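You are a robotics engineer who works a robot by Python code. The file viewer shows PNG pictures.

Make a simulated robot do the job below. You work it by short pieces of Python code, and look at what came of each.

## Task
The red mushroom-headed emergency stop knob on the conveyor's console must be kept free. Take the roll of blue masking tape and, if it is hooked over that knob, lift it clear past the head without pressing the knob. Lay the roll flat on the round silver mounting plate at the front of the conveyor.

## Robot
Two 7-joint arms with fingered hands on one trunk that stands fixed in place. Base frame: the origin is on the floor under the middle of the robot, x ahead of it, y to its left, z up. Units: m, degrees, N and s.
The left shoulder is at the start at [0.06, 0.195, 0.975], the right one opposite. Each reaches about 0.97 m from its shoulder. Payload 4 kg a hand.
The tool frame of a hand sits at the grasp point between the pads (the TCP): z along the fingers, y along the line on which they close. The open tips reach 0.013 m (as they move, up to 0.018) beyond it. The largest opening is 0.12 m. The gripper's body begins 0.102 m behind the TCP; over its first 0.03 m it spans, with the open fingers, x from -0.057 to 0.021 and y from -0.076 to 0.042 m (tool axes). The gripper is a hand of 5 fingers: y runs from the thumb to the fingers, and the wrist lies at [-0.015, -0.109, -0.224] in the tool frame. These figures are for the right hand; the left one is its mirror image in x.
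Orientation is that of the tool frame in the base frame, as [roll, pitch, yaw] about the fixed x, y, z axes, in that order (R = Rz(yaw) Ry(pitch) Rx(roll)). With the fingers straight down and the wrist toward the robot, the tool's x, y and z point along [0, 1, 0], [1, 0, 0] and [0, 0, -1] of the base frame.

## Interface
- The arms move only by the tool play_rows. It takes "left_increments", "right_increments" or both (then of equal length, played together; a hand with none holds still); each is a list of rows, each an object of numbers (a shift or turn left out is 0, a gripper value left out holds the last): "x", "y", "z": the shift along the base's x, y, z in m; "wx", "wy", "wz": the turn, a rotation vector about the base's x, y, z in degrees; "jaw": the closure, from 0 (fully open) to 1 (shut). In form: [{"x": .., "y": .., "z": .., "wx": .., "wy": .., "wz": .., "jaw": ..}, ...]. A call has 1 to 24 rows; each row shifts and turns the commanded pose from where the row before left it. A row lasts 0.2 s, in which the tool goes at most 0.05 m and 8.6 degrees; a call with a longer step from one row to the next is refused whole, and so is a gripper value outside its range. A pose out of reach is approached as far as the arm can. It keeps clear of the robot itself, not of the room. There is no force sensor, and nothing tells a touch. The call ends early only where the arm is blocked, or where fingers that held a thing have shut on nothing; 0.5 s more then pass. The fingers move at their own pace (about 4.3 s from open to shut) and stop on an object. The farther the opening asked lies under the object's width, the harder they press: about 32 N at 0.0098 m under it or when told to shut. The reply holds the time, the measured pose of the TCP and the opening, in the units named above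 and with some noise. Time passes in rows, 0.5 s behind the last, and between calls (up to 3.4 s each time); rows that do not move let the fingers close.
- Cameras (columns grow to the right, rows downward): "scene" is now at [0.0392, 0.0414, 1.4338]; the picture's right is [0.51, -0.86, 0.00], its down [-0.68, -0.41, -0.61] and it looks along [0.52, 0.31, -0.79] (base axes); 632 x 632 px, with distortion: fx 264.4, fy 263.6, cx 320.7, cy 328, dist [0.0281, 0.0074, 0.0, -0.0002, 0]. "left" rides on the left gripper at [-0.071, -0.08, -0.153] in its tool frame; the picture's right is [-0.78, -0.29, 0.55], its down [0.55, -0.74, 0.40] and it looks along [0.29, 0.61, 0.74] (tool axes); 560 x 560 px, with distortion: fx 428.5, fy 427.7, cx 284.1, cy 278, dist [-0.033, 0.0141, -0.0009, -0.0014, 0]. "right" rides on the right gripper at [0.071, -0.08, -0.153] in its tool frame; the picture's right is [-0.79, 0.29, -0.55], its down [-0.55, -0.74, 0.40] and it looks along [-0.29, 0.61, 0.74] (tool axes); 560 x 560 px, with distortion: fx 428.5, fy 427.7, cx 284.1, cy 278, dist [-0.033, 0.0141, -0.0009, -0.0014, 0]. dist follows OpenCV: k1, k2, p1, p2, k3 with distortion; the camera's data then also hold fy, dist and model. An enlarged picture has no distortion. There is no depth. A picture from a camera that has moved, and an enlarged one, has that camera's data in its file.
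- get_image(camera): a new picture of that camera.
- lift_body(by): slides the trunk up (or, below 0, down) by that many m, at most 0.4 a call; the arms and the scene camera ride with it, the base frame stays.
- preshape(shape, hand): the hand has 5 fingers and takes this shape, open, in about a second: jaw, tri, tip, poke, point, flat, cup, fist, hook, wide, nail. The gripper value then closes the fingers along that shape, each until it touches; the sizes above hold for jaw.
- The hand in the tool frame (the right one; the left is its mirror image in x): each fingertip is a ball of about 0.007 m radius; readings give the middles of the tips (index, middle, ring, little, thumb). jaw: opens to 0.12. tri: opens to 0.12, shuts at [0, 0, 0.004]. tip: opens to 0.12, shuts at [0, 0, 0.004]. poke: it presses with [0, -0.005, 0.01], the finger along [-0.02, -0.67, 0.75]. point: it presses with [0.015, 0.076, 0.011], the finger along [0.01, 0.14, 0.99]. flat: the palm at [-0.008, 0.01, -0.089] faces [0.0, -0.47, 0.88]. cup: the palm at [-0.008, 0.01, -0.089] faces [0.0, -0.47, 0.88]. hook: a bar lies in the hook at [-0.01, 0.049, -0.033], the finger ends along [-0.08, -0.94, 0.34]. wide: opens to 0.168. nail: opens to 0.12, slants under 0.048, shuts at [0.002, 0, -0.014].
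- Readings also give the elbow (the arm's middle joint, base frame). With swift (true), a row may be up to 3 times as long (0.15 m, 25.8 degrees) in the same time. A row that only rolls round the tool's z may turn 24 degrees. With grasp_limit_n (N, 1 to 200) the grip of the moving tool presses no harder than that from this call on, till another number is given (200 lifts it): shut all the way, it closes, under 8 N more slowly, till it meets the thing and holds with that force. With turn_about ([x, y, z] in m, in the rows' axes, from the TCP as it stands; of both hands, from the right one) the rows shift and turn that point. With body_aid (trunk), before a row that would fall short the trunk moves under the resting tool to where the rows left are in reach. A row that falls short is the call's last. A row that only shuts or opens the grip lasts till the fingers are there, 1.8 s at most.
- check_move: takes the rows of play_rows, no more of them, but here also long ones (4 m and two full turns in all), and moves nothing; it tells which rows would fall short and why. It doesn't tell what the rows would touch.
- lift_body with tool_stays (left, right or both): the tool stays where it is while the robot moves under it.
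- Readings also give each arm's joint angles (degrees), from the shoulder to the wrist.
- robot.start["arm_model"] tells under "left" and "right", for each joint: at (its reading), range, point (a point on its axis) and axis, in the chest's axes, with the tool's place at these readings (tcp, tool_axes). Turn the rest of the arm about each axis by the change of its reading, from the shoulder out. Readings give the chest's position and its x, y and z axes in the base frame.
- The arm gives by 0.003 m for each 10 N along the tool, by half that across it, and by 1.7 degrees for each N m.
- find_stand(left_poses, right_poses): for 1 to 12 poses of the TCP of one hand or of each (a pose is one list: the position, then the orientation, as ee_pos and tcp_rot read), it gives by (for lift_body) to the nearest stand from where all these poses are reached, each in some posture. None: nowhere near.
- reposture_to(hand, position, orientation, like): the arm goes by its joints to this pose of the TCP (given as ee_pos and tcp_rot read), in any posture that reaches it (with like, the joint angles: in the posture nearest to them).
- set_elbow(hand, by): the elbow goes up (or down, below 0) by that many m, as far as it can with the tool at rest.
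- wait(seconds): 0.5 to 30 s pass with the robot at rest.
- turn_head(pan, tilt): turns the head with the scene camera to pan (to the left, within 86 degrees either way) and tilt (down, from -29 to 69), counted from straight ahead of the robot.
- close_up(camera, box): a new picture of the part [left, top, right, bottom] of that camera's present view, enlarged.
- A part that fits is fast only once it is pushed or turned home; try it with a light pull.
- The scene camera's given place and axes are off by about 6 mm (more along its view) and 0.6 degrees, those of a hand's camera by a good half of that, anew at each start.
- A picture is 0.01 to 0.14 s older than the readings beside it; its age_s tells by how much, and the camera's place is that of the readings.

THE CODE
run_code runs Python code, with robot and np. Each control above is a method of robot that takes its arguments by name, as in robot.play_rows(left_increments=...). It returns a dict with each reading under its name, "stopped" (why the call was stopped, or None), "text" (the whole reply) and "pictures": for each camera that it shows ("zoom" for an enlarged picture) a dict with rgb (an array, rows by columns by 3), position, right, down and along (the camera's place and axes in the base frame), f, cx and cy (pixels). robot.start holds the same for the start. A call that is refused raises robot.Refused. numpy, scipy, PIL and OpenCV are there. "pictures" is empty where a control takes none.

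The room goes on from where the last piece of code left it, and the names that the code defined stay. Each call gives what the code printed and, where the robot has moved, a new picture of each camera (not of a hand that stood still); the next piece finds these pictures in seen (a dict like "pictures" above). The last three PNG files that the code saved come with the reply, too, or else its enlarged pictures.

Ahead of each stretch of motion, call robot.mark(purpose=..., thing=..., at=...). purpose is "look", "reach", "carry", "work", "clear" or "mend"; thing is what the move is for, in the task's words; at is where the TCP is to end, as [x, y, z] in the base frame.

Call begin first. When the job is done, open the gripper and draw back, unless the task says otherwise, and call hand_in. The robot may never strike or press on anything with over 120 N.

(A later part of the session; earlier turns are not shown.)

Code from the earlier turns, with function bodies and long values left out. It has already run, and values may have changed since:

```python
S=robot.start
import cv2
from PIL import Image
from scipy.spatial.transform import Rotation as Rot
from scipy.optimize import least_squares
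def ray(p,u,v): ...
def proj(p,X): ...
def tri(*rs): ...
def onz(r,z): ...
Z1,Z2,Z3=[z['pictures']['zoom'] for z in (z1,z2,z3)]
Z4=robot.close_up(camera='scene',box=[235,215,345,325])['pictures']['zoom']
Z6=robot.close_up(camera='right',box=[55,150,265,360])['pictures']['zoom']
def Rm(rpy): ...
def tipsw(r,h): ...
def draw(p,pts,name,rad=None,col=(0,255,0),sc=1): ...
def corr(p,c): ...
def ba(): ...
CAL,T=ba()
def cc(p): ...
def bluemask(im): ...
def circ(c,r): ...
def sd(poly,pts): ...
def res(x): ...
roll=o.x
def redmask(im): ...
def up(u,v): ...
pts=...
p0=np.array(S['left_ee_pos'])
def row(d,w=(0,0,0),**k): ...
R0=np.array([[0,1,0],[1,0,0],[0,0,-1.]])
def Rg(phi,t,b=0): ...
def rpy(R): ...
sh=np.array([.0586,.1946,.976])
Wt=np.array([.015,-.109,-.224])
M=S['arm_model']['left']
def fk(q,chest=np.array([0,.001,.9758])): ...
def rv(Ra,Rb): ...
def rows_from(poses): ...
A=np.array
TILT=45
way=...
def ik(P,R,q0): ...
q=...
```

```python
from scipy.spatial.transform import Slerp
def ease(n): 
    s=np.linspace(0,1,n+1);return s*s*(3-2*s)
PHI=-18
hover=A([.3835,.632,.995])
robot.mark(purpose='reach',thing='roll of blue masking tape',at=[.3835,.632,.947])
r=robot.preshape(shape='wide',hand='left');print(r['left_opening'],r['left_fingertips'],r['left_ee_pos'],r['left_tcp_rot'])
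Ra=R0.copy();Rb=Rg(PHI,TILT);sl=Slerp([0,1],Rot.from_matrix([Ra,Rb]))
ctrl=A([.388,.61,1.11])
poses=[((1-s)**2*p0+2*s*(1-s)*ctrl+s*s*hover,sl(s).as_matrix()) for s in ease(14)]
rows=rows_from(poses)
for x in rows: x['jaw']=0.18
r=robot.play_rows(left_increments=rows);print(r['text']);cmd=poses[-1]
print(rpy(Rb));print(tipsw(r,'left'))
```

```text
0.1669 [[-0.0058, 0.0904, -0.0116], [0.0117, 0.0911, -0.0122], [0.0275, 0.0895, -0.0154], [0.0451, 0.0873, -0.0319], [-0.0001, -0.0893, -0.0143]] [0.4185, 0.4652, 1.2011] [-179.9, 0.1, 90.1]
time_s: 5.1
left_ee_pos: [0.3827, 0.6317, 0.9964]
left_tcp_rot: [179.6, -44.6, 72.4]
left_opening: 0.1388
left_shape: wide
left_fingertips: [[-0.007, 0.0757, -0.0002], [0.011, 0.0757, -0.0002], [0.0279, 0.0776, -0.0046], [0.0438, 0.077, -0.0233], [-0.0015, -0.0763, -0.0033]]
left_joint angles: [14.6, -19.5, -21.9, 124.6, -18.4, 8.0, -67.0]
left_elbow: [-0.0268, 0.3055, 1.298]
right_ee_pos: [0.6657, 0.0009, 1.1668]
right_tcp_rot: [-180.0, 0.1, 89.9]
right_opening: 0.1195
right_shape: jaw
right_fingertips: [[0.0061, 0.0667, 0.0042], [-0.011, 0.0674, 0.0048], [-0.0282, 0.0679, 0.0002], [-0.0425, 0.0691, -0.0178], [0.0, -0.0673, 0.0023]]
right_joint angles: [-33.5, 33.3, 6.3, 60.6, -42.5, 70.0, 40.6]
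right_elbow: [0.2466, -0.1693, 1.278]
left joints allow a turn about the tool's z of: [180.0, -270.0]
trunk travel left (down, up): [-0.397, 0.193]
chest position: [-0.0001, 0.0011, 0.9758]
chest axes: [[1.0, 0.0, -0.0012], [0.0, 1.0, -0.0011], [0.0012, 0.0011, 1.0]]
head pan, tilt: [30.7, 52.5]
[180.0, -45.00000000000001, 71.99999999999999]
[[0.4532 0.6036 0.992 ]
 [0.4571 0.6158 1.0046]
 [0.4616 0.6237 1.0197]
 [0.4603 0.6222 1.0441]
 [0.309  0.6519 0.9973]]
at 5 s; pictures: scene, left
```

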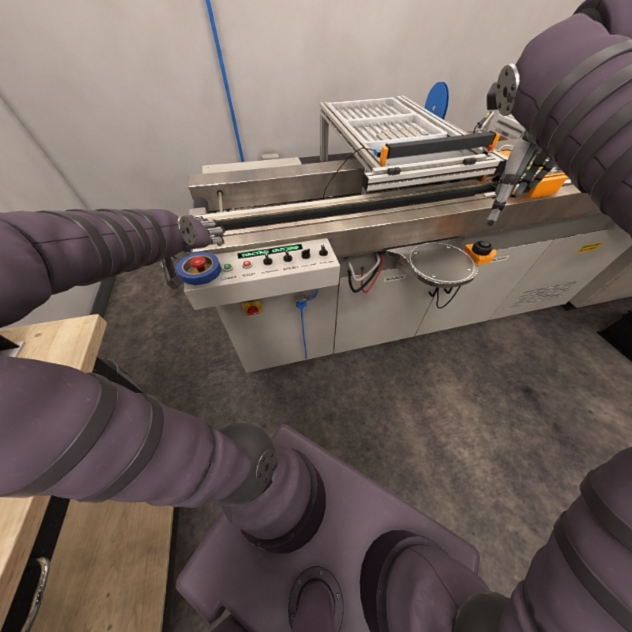

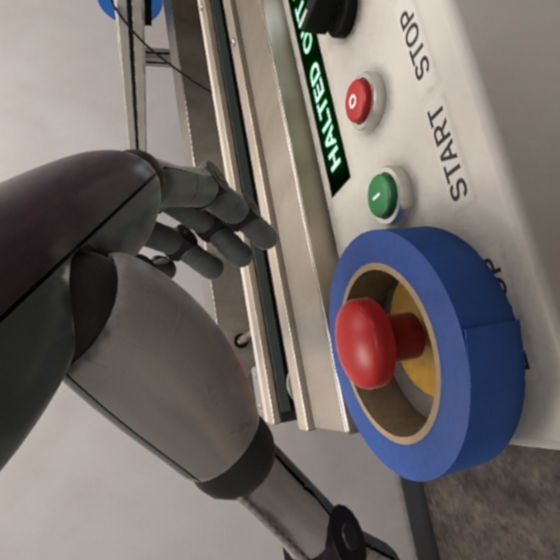

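```python
L1=dict(seen['left']);L1['cam']='left'
print({k:v for k,v in L1.items() if k!='rgb'})
g=robot.close_up(camera='left',box=[280,210,560,490]);Z13=g['pictures']['zoom'];Z13['cam']='left';print(g.get('left_ee_pos'),g.get('left_tcp_rot'),Z13['position'])
Z14=robot.close_up(camera='scene',box=[140,195,260,315])['pictures']['zoom'];Z14['cam']='scene'
def contours(z):
    m=cv2.morphologyEx(bluemask(z['rgb']).astype(np.uint8),cv2.MORPH_OPEN,np.ones((3,3)))
    cs,h=cv2.findContours(m,cv2.RETR_CCOMP,cv2.CHAIN_APPROX_NONE)
    cs=sorted(cs,key=len)[::-1];return cs[0][::8,0].astype(float),cs[1][::8,0].astype(float)
o13,i13=contours(Z13)
def res2(x):
    cx,cy,zt,zb,R,r=x;q=cc(Z13)
    both=np.vstack([circ([cx,cy,zt],R),circ([cx,cy,zb],R)])
    return np.r_[res(x),sd(proj(q,both),o13)*.5,sd(proj(q,circ([cx,cy,zt],r)),i13)*.5]
o=least_squares(res2,roll,x_scale=.001,diff_step=1e-5,loss='soft_l1');print(o.x,np.std(o.fun));roll2=o.x
draw(cc(Z13),pts,'a.png');draw(cc(Z14),tipsw(r,'left'),'b.png',.007)
draw(cc(L1),[T[k] for k in ('stopO','dispTL','dispBL','railscrew','railcorner')],'c.png',.001,sc=2)
```

```text
{'position': array([0.2577, 0.5051, 1.0543]), 'right': array([-0.326 , -0.0766, -0.9423]), 'down': array([-0.4956,  0.8627,  0.1013]), 'along': array([ 0.805 ,  0.5   , -0.3192]), 'f': 428.5, 'cx': 284.1, 'cy': 278.0, 'fy': 427.7, 'dist': array([-0.033 ,  0.0141, -0.0009, -0.0014,  0.    ]), 'model': 'radial', 'age_s': 0.016, 'cam': 'left'}
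None None [0.2577 0.5051 1.0543]
[0.3845 0.6336 0.9551 0.93   0.0564 0.042 ] 1.5679108900979517
at 5 s; pictures: a.png, b.png, c.png
```

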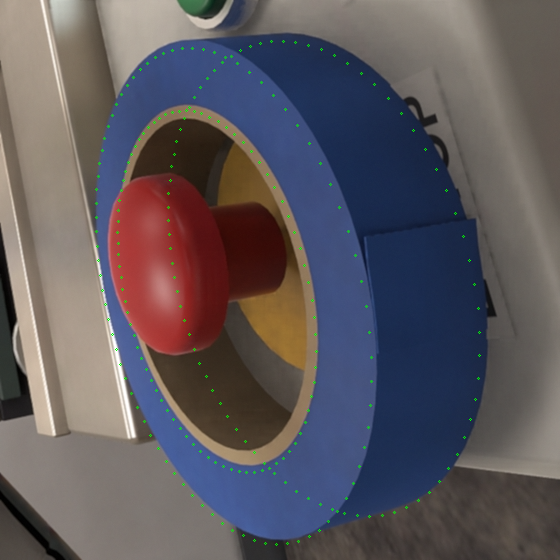

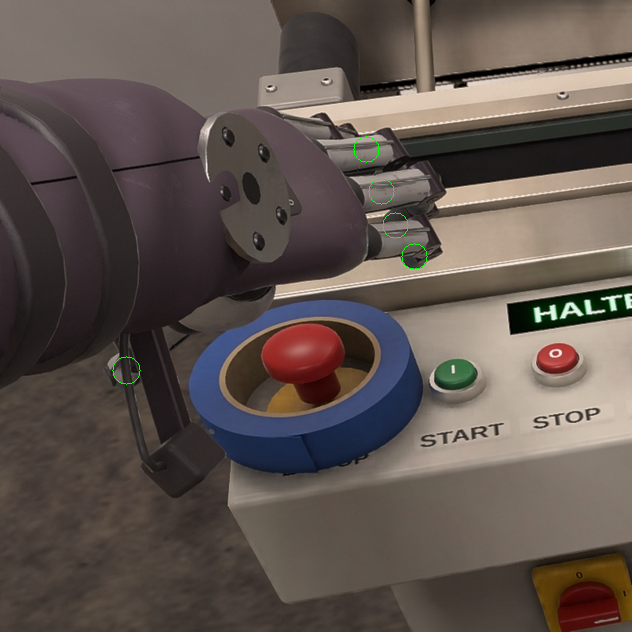

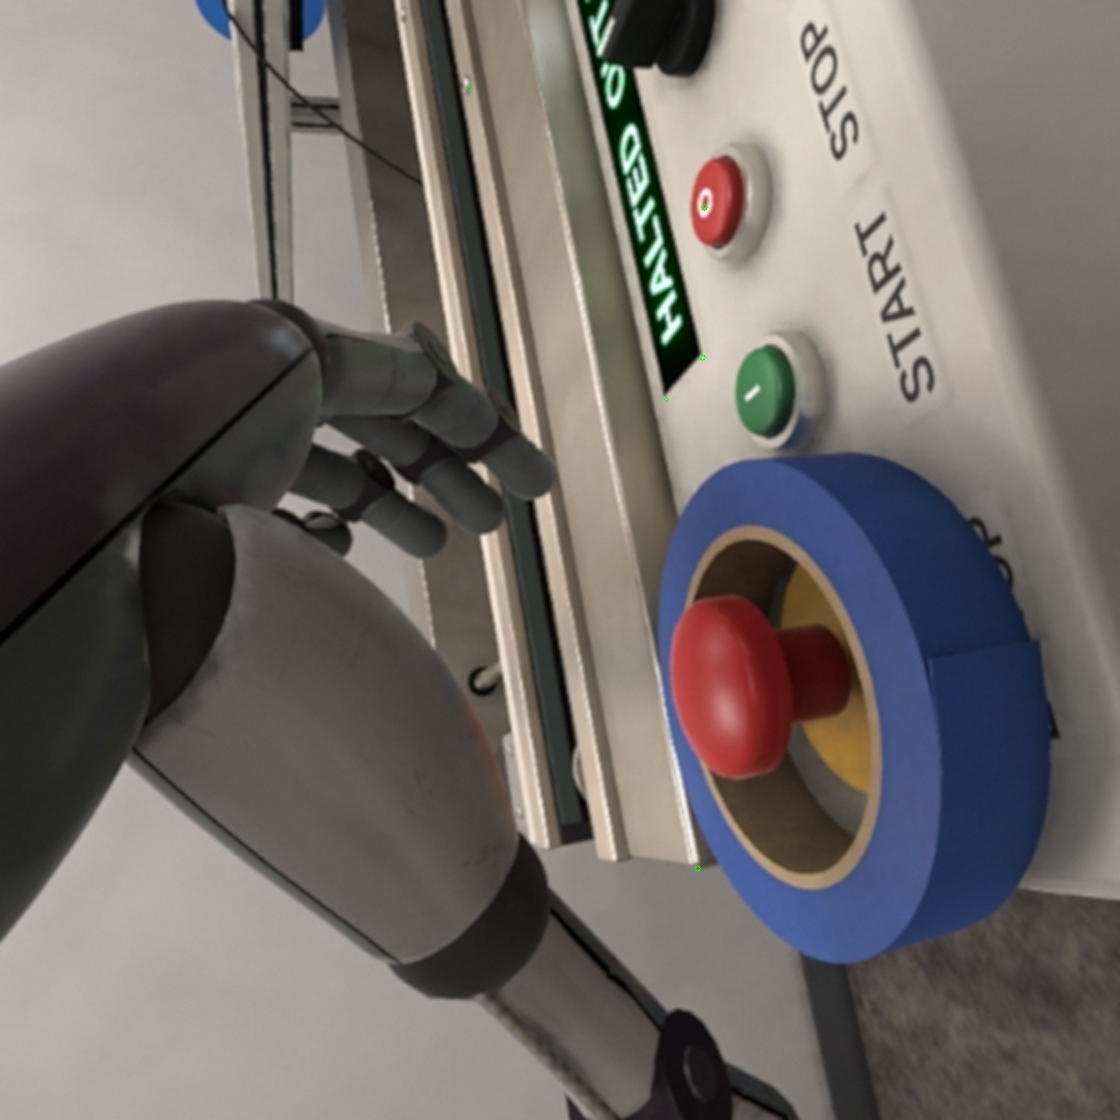

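```python
def line(P,R=None,n=6,jaw=None,**kw):
    global cmd
    R=cmd[1] if R is None else R
    sl=Slerp([0,1],Rot.from_matrix([cmd[1],R]))
    poses=[(cmd[0]+(A(P)-cmd[0])*s,sl(s).as_matrix()) for s in ease(n)]
    rows=rows_from(poses)
    if jaw is not None:
        for x in rows: x['jaw']=jaw
    r=robot.play_rows(left_increments=rows,**kw);cmd=poses[-1];show(r);return r
def show(r):
    for k in ('stopped','time_s','left_ee_pos','left_tcp_rot','left_opening','left_fingertips','left_joint angles','left_elbow','chest position'): print(k,r[k])
    print(tipsw(r,'left'))
robot.mark(purpose='reach',thing='roll of blue masking tape',at=[.3835,.630,.947])
r=line([.3837,.630,.9465],n=6)
Z15=robot.close_up(camera='scene',box=[140,205,260,325])['pictures']['zoom'];Z15['cam']='scene'
```

```text
stopped None
time_s 6.7
left_ee_pos [0.3836, 0.6296, 0.9459]
left_tcp_rot [-179.6, -45.0, 72.0]
left_opening 0.1388
left_fingertips [[-0.007, 0.0757, -0.0002], [0.011, 0.0757, -0.0002], [0.0279, 0.0776, -0.0046], [0.0438, 0.077, -0.0233], [-0.0015, -0.0763, -0.0033]]
left_joint angles [12.2, -15.7, -27.3, 128.8, -18.0, -0.5, -68.9]
left_elbow [-0.0062, 0.3185, 1.298]
chest position [0.0001, 0.0011, 0.9758]
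[[0.4541 0.6017 0.9407]
 [0.4581 0.6138 0.9534]
 [0.4626 0.6216 0.9685]
 [0.4616 0.6199 0.993 ]
 [0.3099 0.6496 0.9475]]
at 7 s; pictures: scene, left, 045_zoom.png
```

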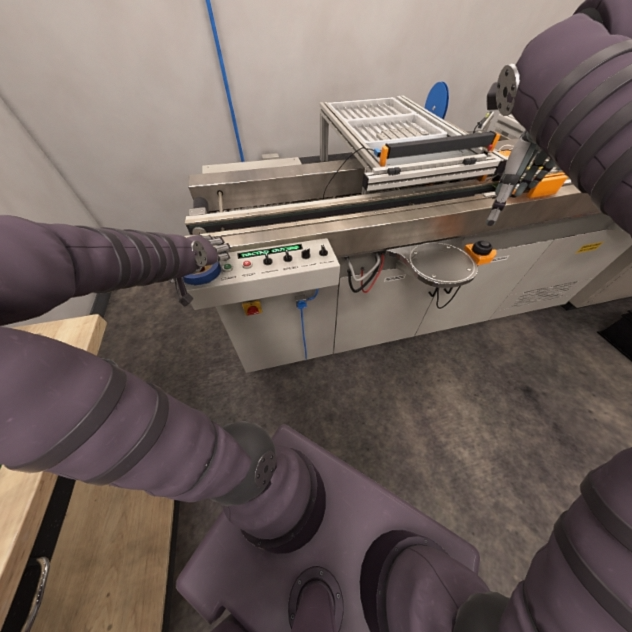

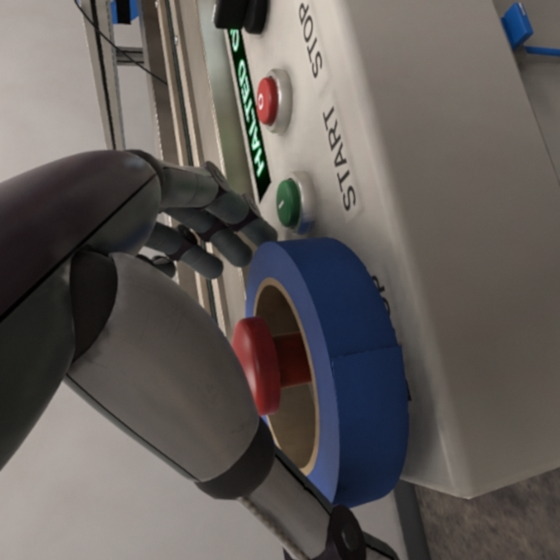

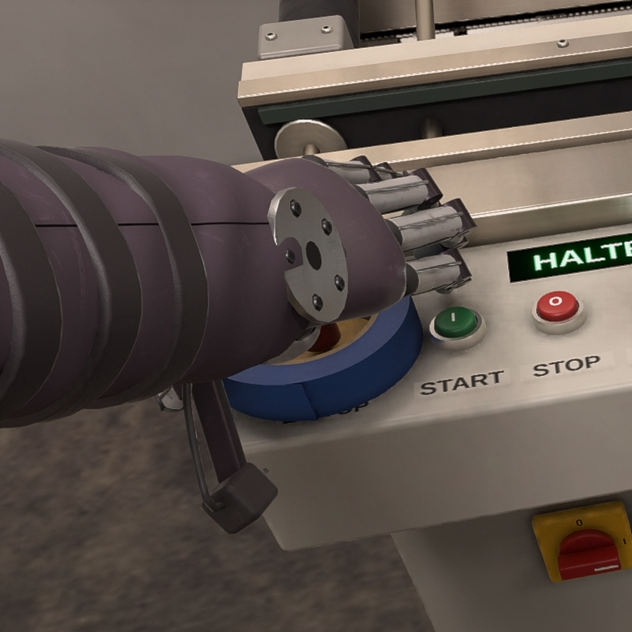

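```python
r=robot.play_rows(left_increments=[dict(jaw=0.40)],grasp_limit_n=14);show(r)
Z16=robot.close_up(camera='left',box=[150,200,490,540])['pictures']['zoom'];Z16['cam']='left'
def rollpts(c,zb=None,R=None):
    return np.vstack([circ([c[0],c[1],c[2]+.0245],.0562),circ(c,.0562),circ([c[0],c[1],c[2]+.0245],.0418)])[::3]
draw(cc(Z16),rollpts([.3845,.6336,.930]),'a.png')
```

```text
stopped None
time_s 8.2
left_ee_pos [0.3831, 0.6296, 0.9463]
left_tcp_rot [-179.6, -45.0, 72.0]
left_opening 0.1067
left_fingertips [[-0.0064, 0.0589, 0.0045], [0.0123, 0.0601, 0.0051], [0.0272, 0.0523, -0.0001], [0.0425, 0.0533, -0.0145], [0.0003, -0.062, 0.0025]]
left_joint angles [12.2, -15.8, -27.3, 128.8, -18.0, -0.4, -68.9]
left_elbow [-0.0065, 0.3169, 1.3]
chest position [0.0, 0.0011, 0.9758]
[[0.4388 0.6104 0.9383]
 [0.4441 0.623  0.9511]
 [0.4388 0.6319 0.9653]
 [0.4401 0.6322 0.9863]
 [0.3246 0.6504 0.9451]]
at 8 s; pictures: scene, left, a.png
```

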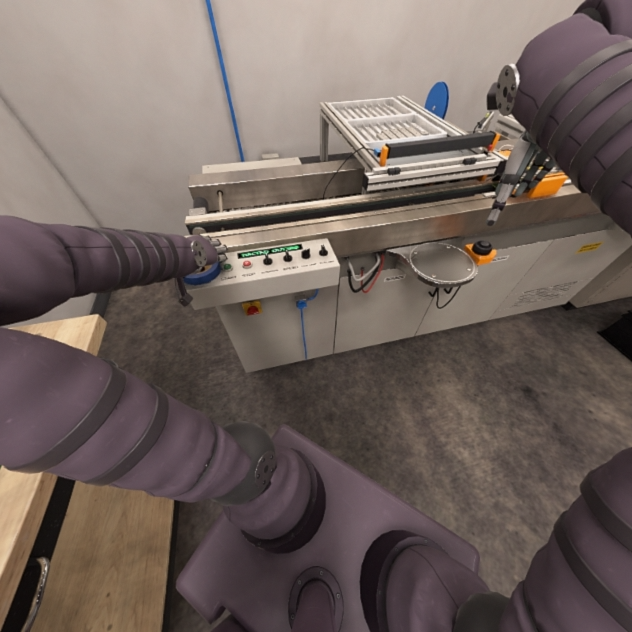

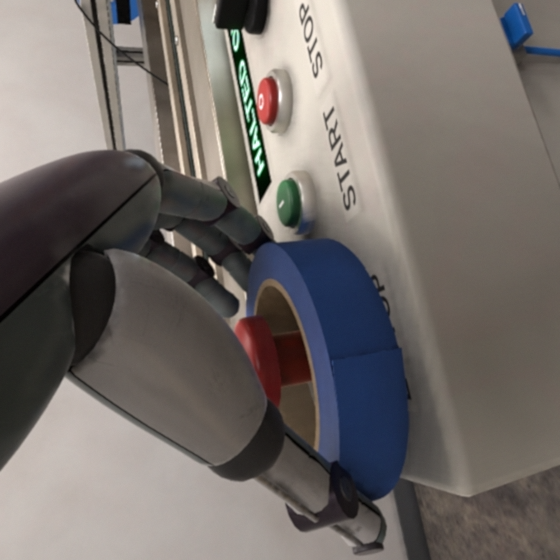

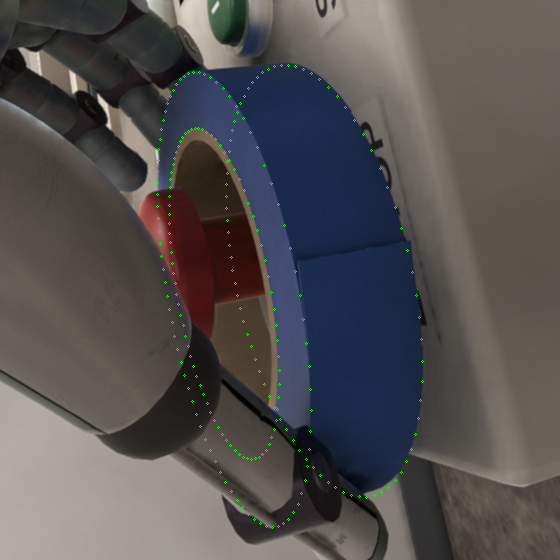

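```python
Pg=A(r['left_ee_pos']);Rgr=Rm(r['left_tcp_rot'])
robot.mark(purpose='carry',thing='roll of blue masking tape',at=[.908,.055,.859])
r=line([.385,.627,1.015],n=8)
Z17=robot.close_up(camera='left',box=[200,200,540,540])['pictures']['zoom'];Z17['cam']='left'
draw(cc(Z17),rollpts(A([.3845,.6336,.930])+A(r['left_ee_pos'])-Pg),'a.png')
```

```text
stopped None
time_s 10.2
left_ee_pos [0.3832, 0.6258, 1.015]
left_tcp_rot [-179.6, -45.0, 72.0]
left_opening 0.107
left_fingertips [[-0.0064, 0.0589, 0.0045], [0.0115, 0.0602, 0.0052], [0.0272, 0.0523, -0.0001], [0.0425, 0.0533, -0.0145], [0.001, -0.0631, 0.0031]]
left_joint angles [18.0, -20.5, -17.1, 123.7, -19.3, 10.6, -65.0]
left_elbow [-0.0295, 0.2953, 1.3034]
chest position [0.0, 0.0011, 0.9758]
[[0.4389 0.6066 1.007 ]
 [0.4442 0.6187 1.0192]
 [0.4389 0.6281 1.034 ]
 [0.4402 0.6284 1.055 ]
 [0.324  0.6478 1.0138]]
at 10 s; pictures: scene, left, a.png
```

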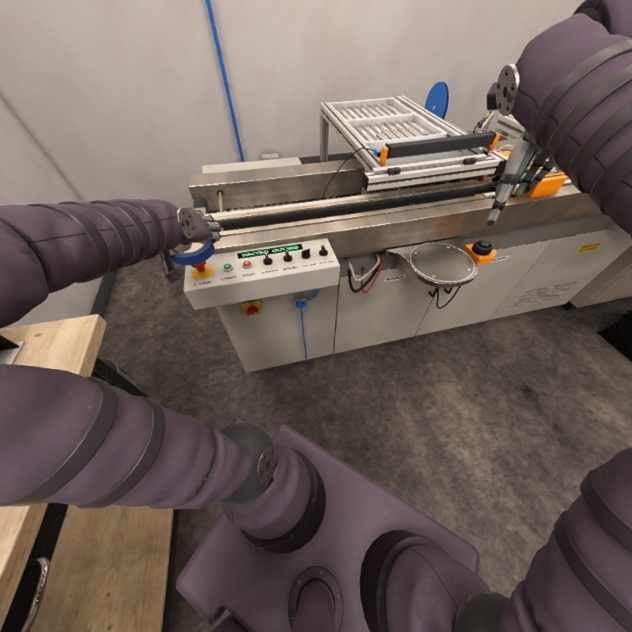

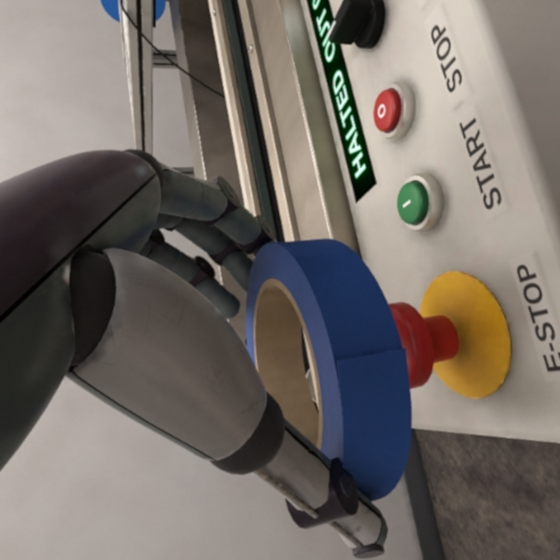

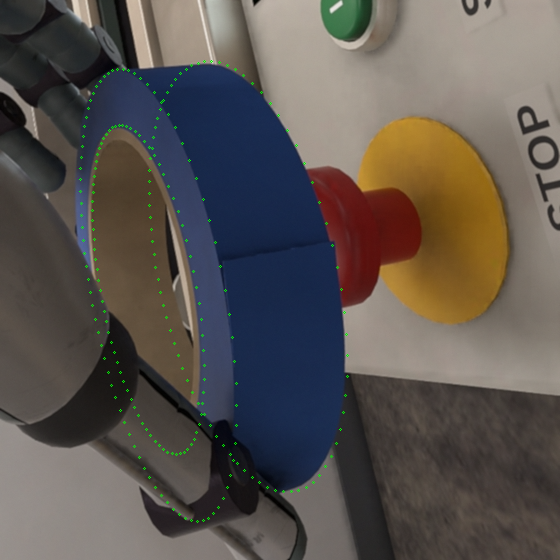

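```python
from scipy.interpolate import PchipInterpolator as PI
W=A([[*cmd[0],PHI],[.55,.447,1.019,-32],[.72,.262,1.003,-46],[.85,.118,.94,-58],[.906,.055,.885,-63]])
d=np.r_[0,np.cumsum(np.linalg.norm(np.diff(W[:,:3],axis=0),axis=1))];f=PI(d/d[-1],W)
v=np.r_[.2,.45,.7,.9,np.ones(15),.88,.7,.5,.3,.12];s=np.r_[0,np.cumsum(v)]/v.sum()
poses=[(w[:3],Rg(w[3],TILT)) for w in f(s)]
rows=rows_from(poses);print(len(rows),max(np.linalg.norm([x['x'],x['y'],x['z']]) for x in rows))
c=robot.check_move(left_increments=rows);print(c['text'])
if c['text'].startswith('every row'):
    robot.mark(purpose='carry',thing='roll of blue masking tape',at=[.908,.055,.859])
    r=robot.play_rows(left_increments=rows);cmd=poses[-1];show(r)
    R2=robot.get_image(camera='right')['pictures']['right'];R2['cam']='right';Image.fromarray(R2['rgb']).save('a.png')
```

```text
24 0.041266518649122744
every row is in reach
left fingertips at the last pose, as now bent (base frame): [[0.931, 0.001, 0.878], [0.943, 0.005, 0.89], [0.946, 0.016, 0.905], [0.947, 0.014, 0.926], [0.879, 0.111, 0.883]]
stopped None
time_s 17.4
left_ee_pos [0.9053, 0.0524, 0.8856]
left_tcp_rot [-179.9, -45.2, 27.1]
left_opening 0.1135
left_fingertips [[-0.0063, 0.0575, 0.0044], [0.0104, 0.0596, 0.005], [0.0272, 0.0523, -0.0001], [0.0425, 0.0533, -0.0145], [0.001, -0.0631, 0.0031]]
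left_joint angles [-21.3, 61.5, -27.3, 62.1, -115.3, -14.0, 52.7]
left_elbow [0.3704, 0.1486, 1.1403]
chest position [0.0021, -0.001, 0.9747]
[[0.9304 0.0007 0.878 ]
 [0.9422 0.0043 0.8894]
 [0.9462 0.0146 0.9049]
 [0.9472 0.0139 0.9259]
 [0.8791 0.1099 0.8842]]
at 17 s; pictures: scene, left, a.png
```

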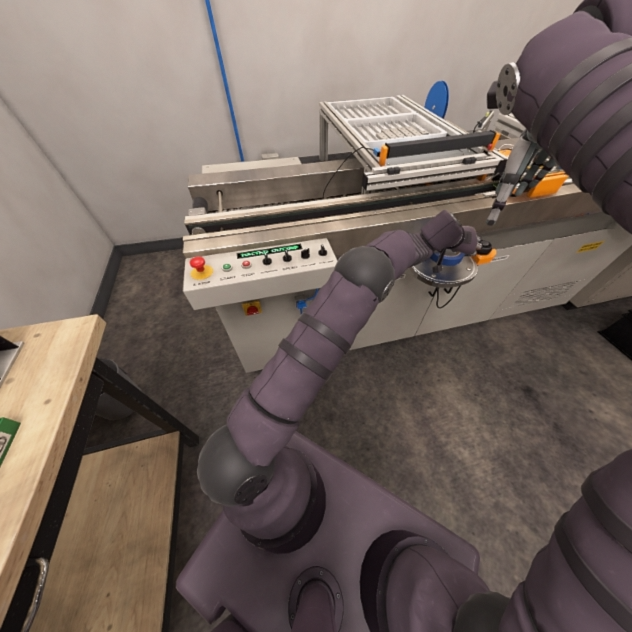

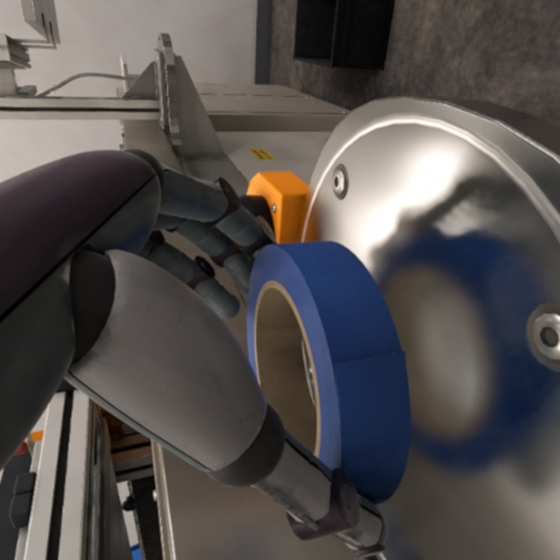

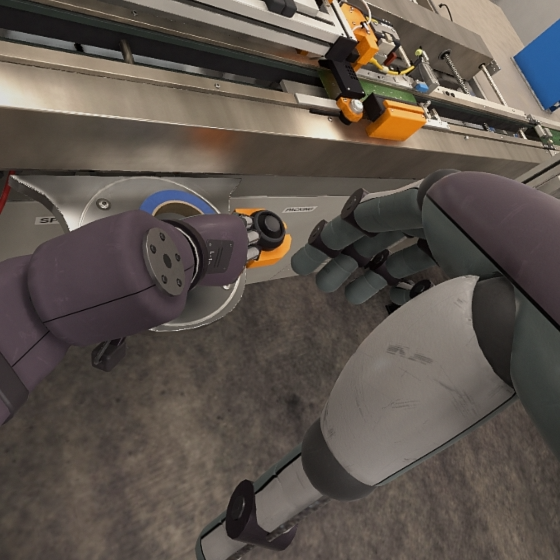

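```python
L2=dict(seen['left']);L2['cam']='left'
print(proj(cc(L2),[T['s3'],T['s4'],T['o2']]))
print(tri(ray(cc(L2),338,181),ray(cc(Z6),460,359),ray(cc(Z2),455,340)))
print(tri(ray(cc(L2),549,336),ray(cc(Z6),210,402),ray(cc(Z2),255.5,376)))
Pn=A(r['left_ee_pos']);Rn=Rm(r['left_tcp_rot'])
cb=Pn+Rn@Rgr.T@(A([.3845,.6336,.930])-Pg);print('roll bottom centre',cb)
draw(cc(L2),np.vstack([rollpts(cb),circ([.912,.056,.842],.110)[::2],circ([*T['s4'][:2],.842],.009)[::8],circ([*T['s3'][:2],.842],.009)[::8]]),'a.png',sc=2)
draw(cc(Z6),np.vstack([circ([.912,.056,.842],.110)[::2],circ([*cb[:2],.842],.056)[::2]]),'b.png')
```

```text
[[338.8015 182.8545]
 [545.7098 333.0549]
 [275.2825 207.6113]]
(array([ 0.9117, -0.0362,  0.8452]), [0.0005, 0.0004, 0.0002])
(array([0.819 , 0.0566, 0.8454]), [0.0007, 0.0006, 0.0002])
roll bottom centre [0.9092 0.0542 0.8693]
at 17 s; pictures: a.png, b.png
```

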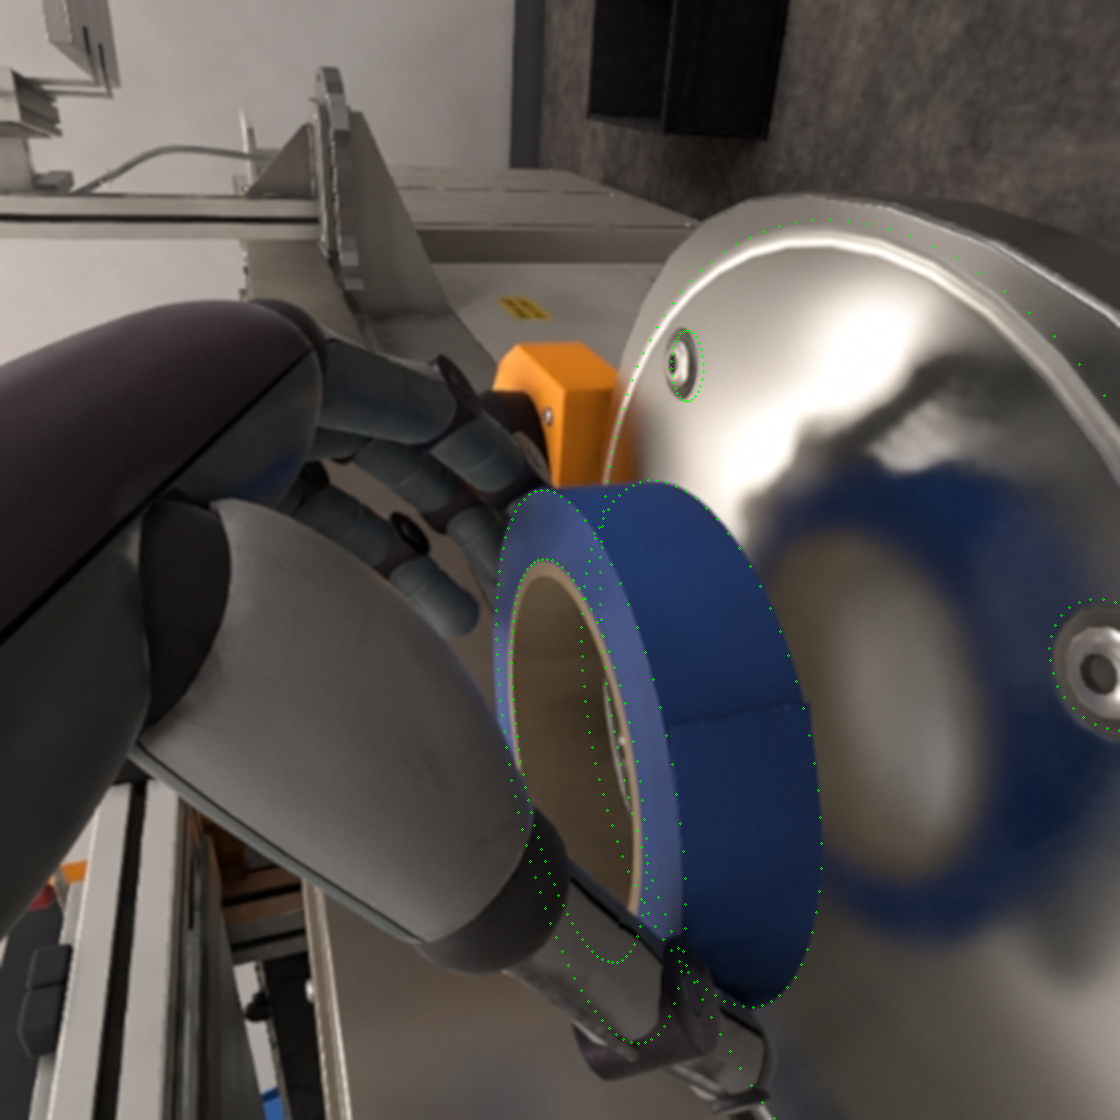

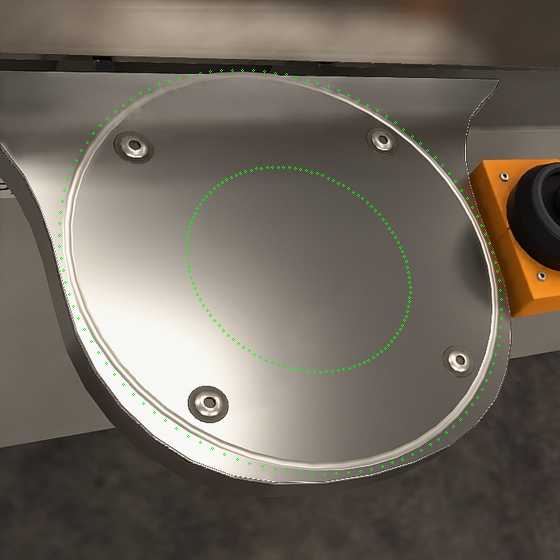

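```python
robot.mark(purpose='carry',thing='roll of blue masking tape',at=[.907,.056,.858])
r=line([.907,.056,.858],n=6)
L3=robot.get_image(camera='left')['pictures']['left'];L3['cam']='left'
Pn=A(r['left_ee_pos']);Rn=Rm(r['left_tcp_rot'])
cb=Pn+Rn@Rgr.T@(A([.3845,.6336,.930])-Pg);print('roll bottom centre',cb)
draw(cc(L3),rollpts(cb),'a.png',sc=2)
Z18=robot.close_up(camera='scene',box=[395,205,500,310])['pictures']['zoom'];Image.fromarray(Z18['rgb']).save('b.png')
```

```text
stopped None
time_s 19.1
left_ee_pos [0.9063, 0.0554, 0.8603]
left_tcp_rot [179.9, -45.4, 27.2]
left_opening 0.1131
left_fingertips [[-0.0063, 0.0575, 0.0044], [0.0104, 0.0596, 0.005], [0.0272, 0.0523, -0.0001], [0.0425, 0.0533, -0.0145], [0.0006, -0.0627, 0.0022]]
left_joint angles [-17.2, 61.9, -19.4, 63.5, -113.6, -9.1, 45.5]
left_elbow [0.3755, 0.1632, 1.131]
chest position [0.0017, -0.001, 0.9748]
[[0.9314 0.0036 0.8528]
 [0.9431 0.0073 0.8643]
 [0.9471 0.0176 0.8798]
 [0.948  0.0169 0.9008]
 [0.8795 0.1121 0.8591]]
roll bottom centre [0.9103 0.0572 0.844 ]
at 19 s; pictures: scene, left, a.png, b.png
```

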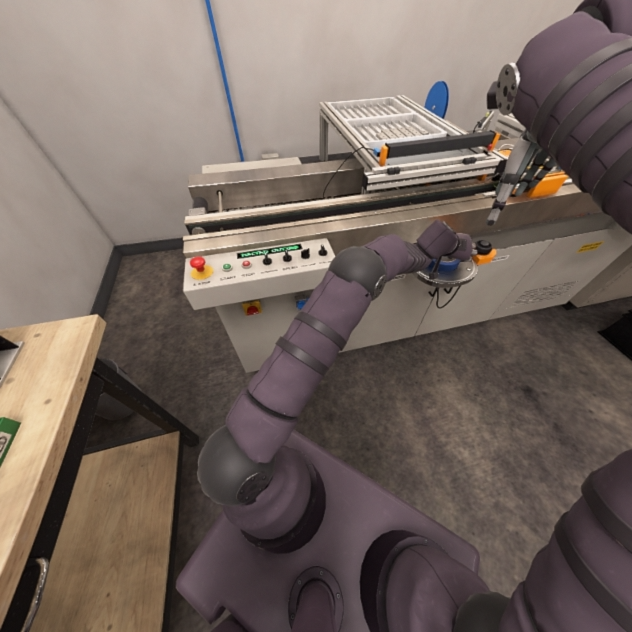

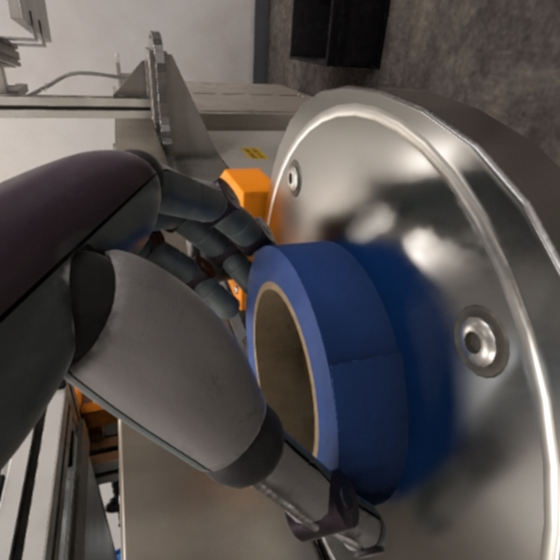

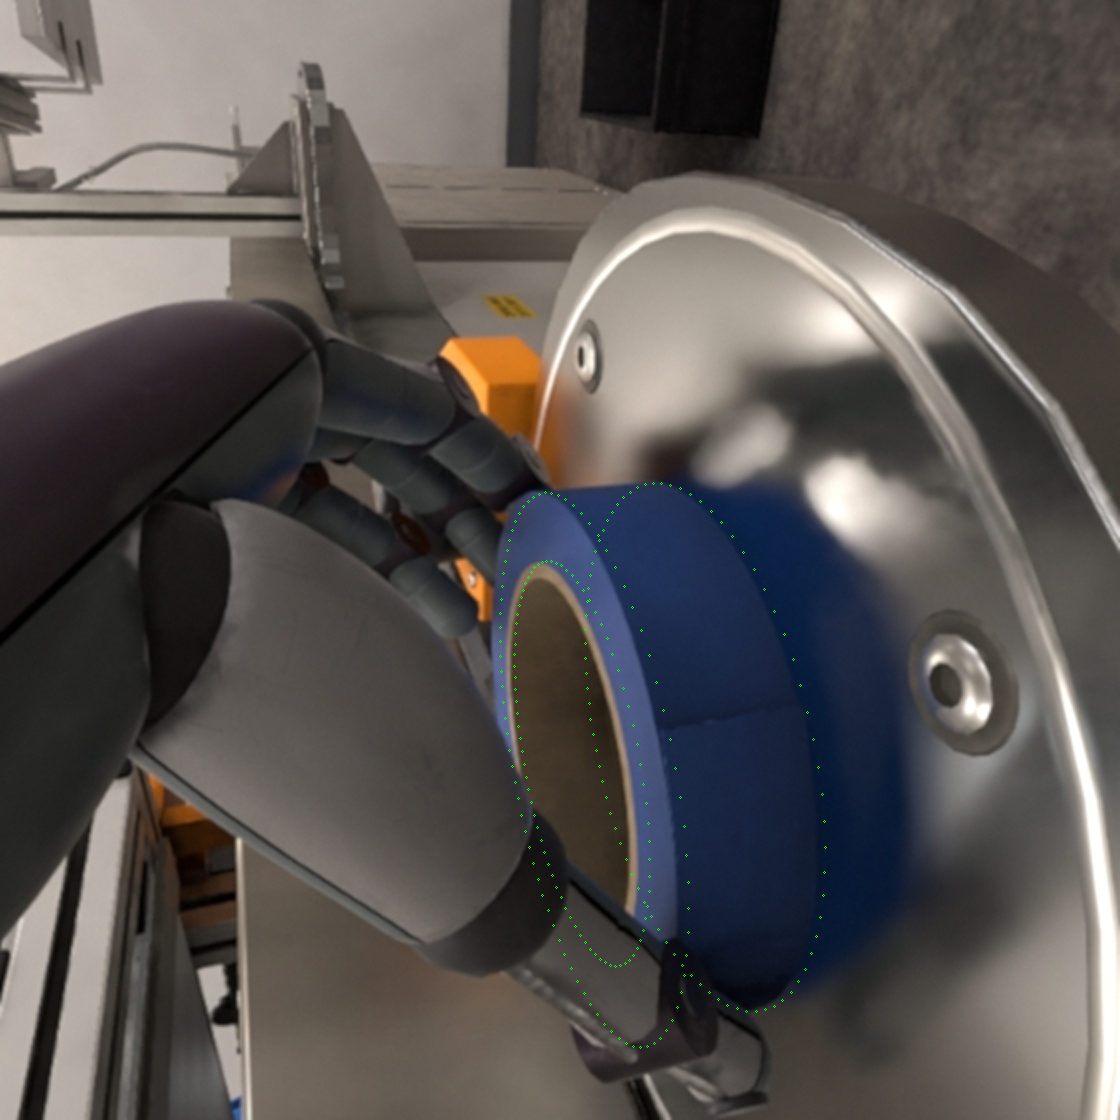

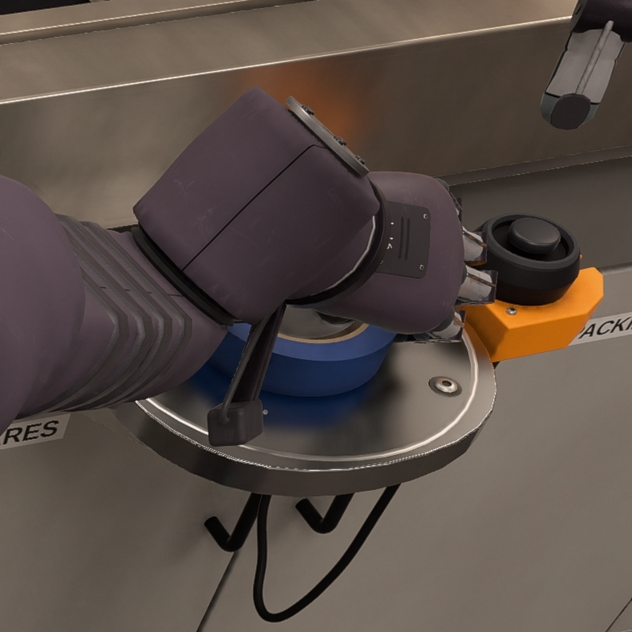

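```python
end=A([.785,.15,.955])
robot.mark(purpose='clear',thing='roll of blue masking tape',at=list(map(float,end)))
a=cmd[0];b=a+[-.004,0,.05];c=a+[-.03,.02,.08]
poses=[((1-s)**3*a+3*s*(1-s)**2*b+3*s*s*(1-s)*c+s**3*end,cmd[1]) for s in ease(12)]
rows=[dict(jaw=.16)]+rows_from(poses)
for x in rows[8:]: x['jaw']=0.0
ck=robot.check_move(left_increments=rows);print(ck['text'])
if ck['text'].startswith('every row'):
    r=robot.play_rows(left_increments=rows);cmd=poses[-1];show(r)
    Za=robot.close_up(camera='scene',box=[160,230,260,330])['pictures']['zoom']
    Zb=robot.close_up(camera='scene',box=[235,215,345,325])['pictures']['zoom']
    Zc=robot.close_up(camera='right',box=[55,150,265,360])['pictures']['zoom'];Zc['cam']='right'
    Image.fromarray(np.hstack([Z1['rgb'],Za['rgb']])).save('a.png');Image.fromarray(np.hstack([Z4['rgb'],Zb['rgb']])).save('b.png')
    draw(cc(Zc),rollpts([cb[0],cb[1],.843]),'c.png')
```

```text
every row is in reach
left fingertips at the last pose, as now bent (base frame): [[0.81, 0.097, 0.948], [0.821, 0.101, 0.96], [0.825, 0.111, 0.975], [0.826, 0.109, 0.996], [0.758, 0.206, 0.954]]
stopped None
time_s 22.8
left_ee_pos [0.7848, 0.1505, 0.9578]
left_tcp_rot [-180.0, -44.8, 26.9]
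left_opening 0.1678
left_fingertips [[-0.0059, 0.091, -0.0122], [0.0104, 0.0914, -0.0117], [0.0278, 0.091, -0.017], [0.0463, 0.0922, -0.036], [-0.0009, -0.0915, -0.0158]]
left_joint angles [-2.2, 30.3, 1.7, 98.2, -120.9, -0.7, 35.9]
left_elbow [0.2729, 0.2847, 1.2449]
chest position [0.0015, 0.001, 0.9754]
[[0.8146 0.0636 0.9623]
 [0.8254 0.0686 0.9734]
 [0.8329 0.0729 0.9895]
 [0.8332 0.0717 1.016 ]
 [0.7329 0.2268 0.9684]]
at 23 s; pictures: scene, left, a.png, b.png, c.png
```

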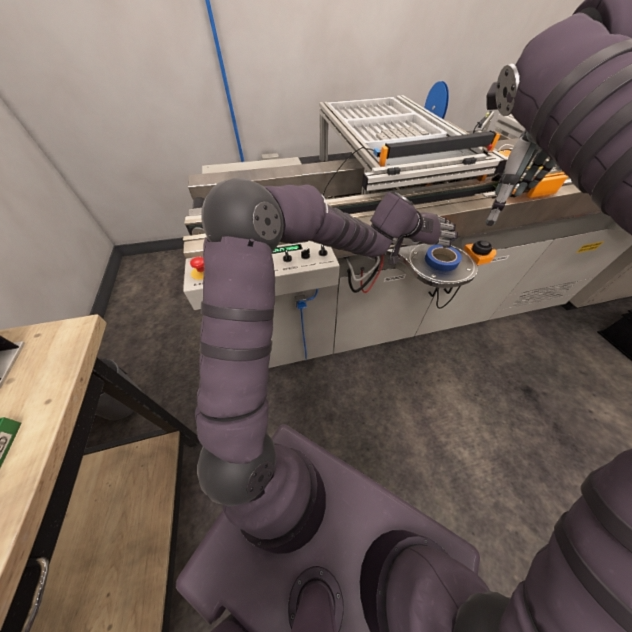

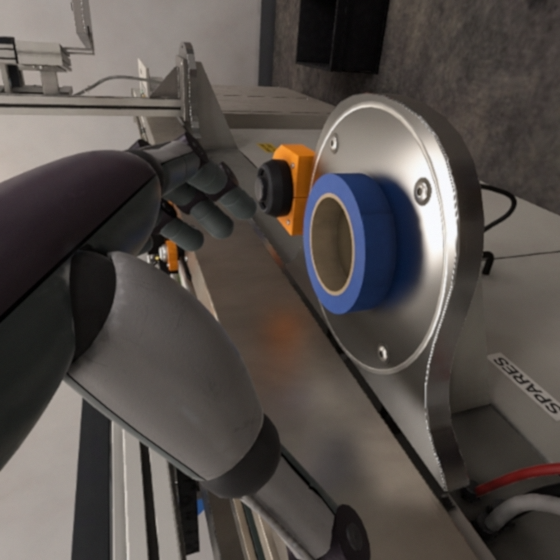

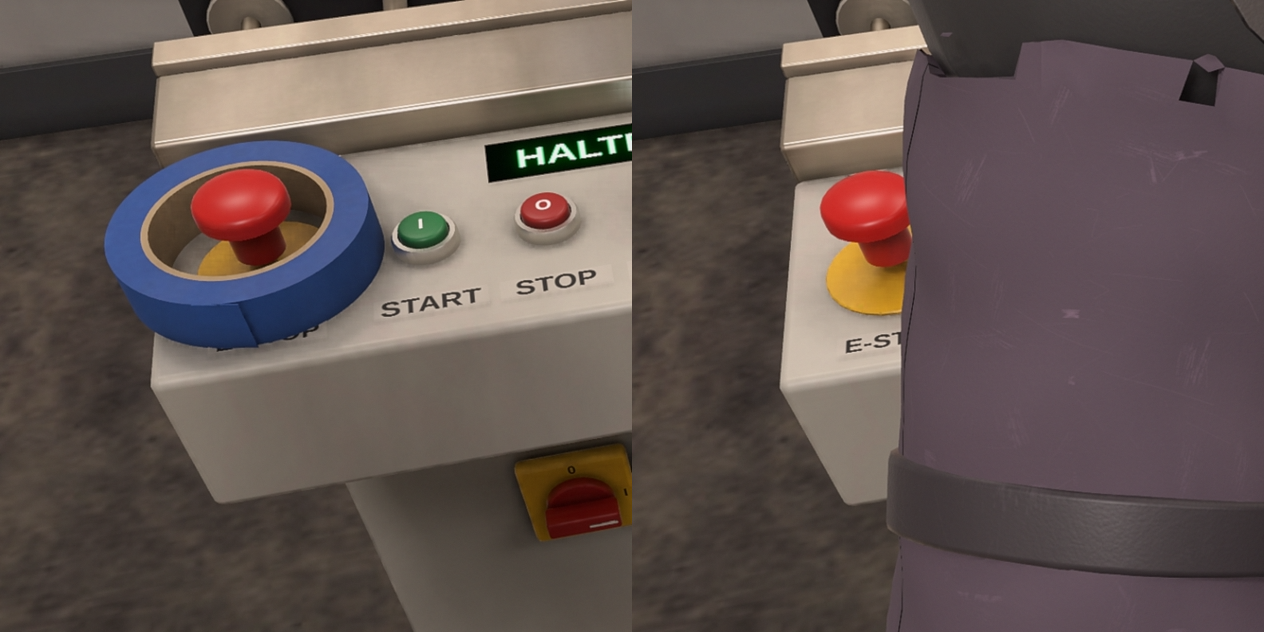

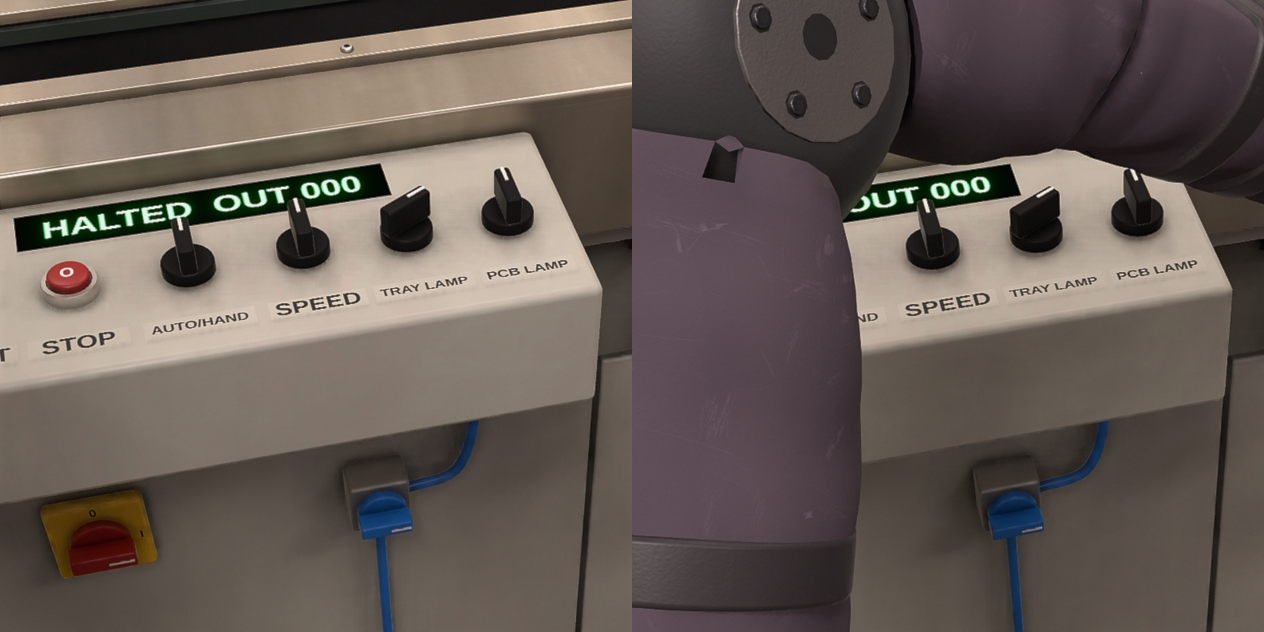

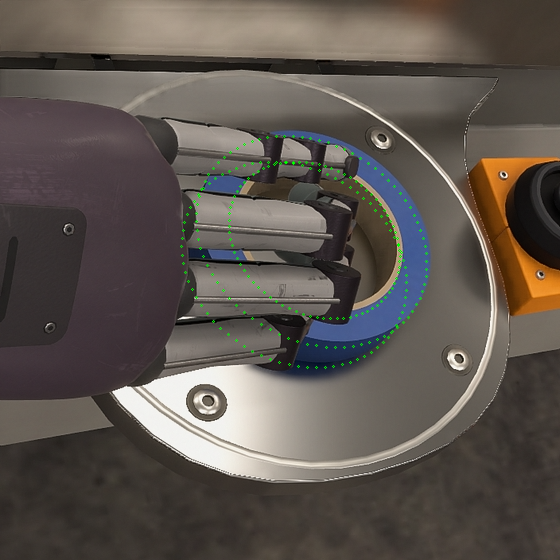

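Request:
hand_in()

```text
Handed in.
```

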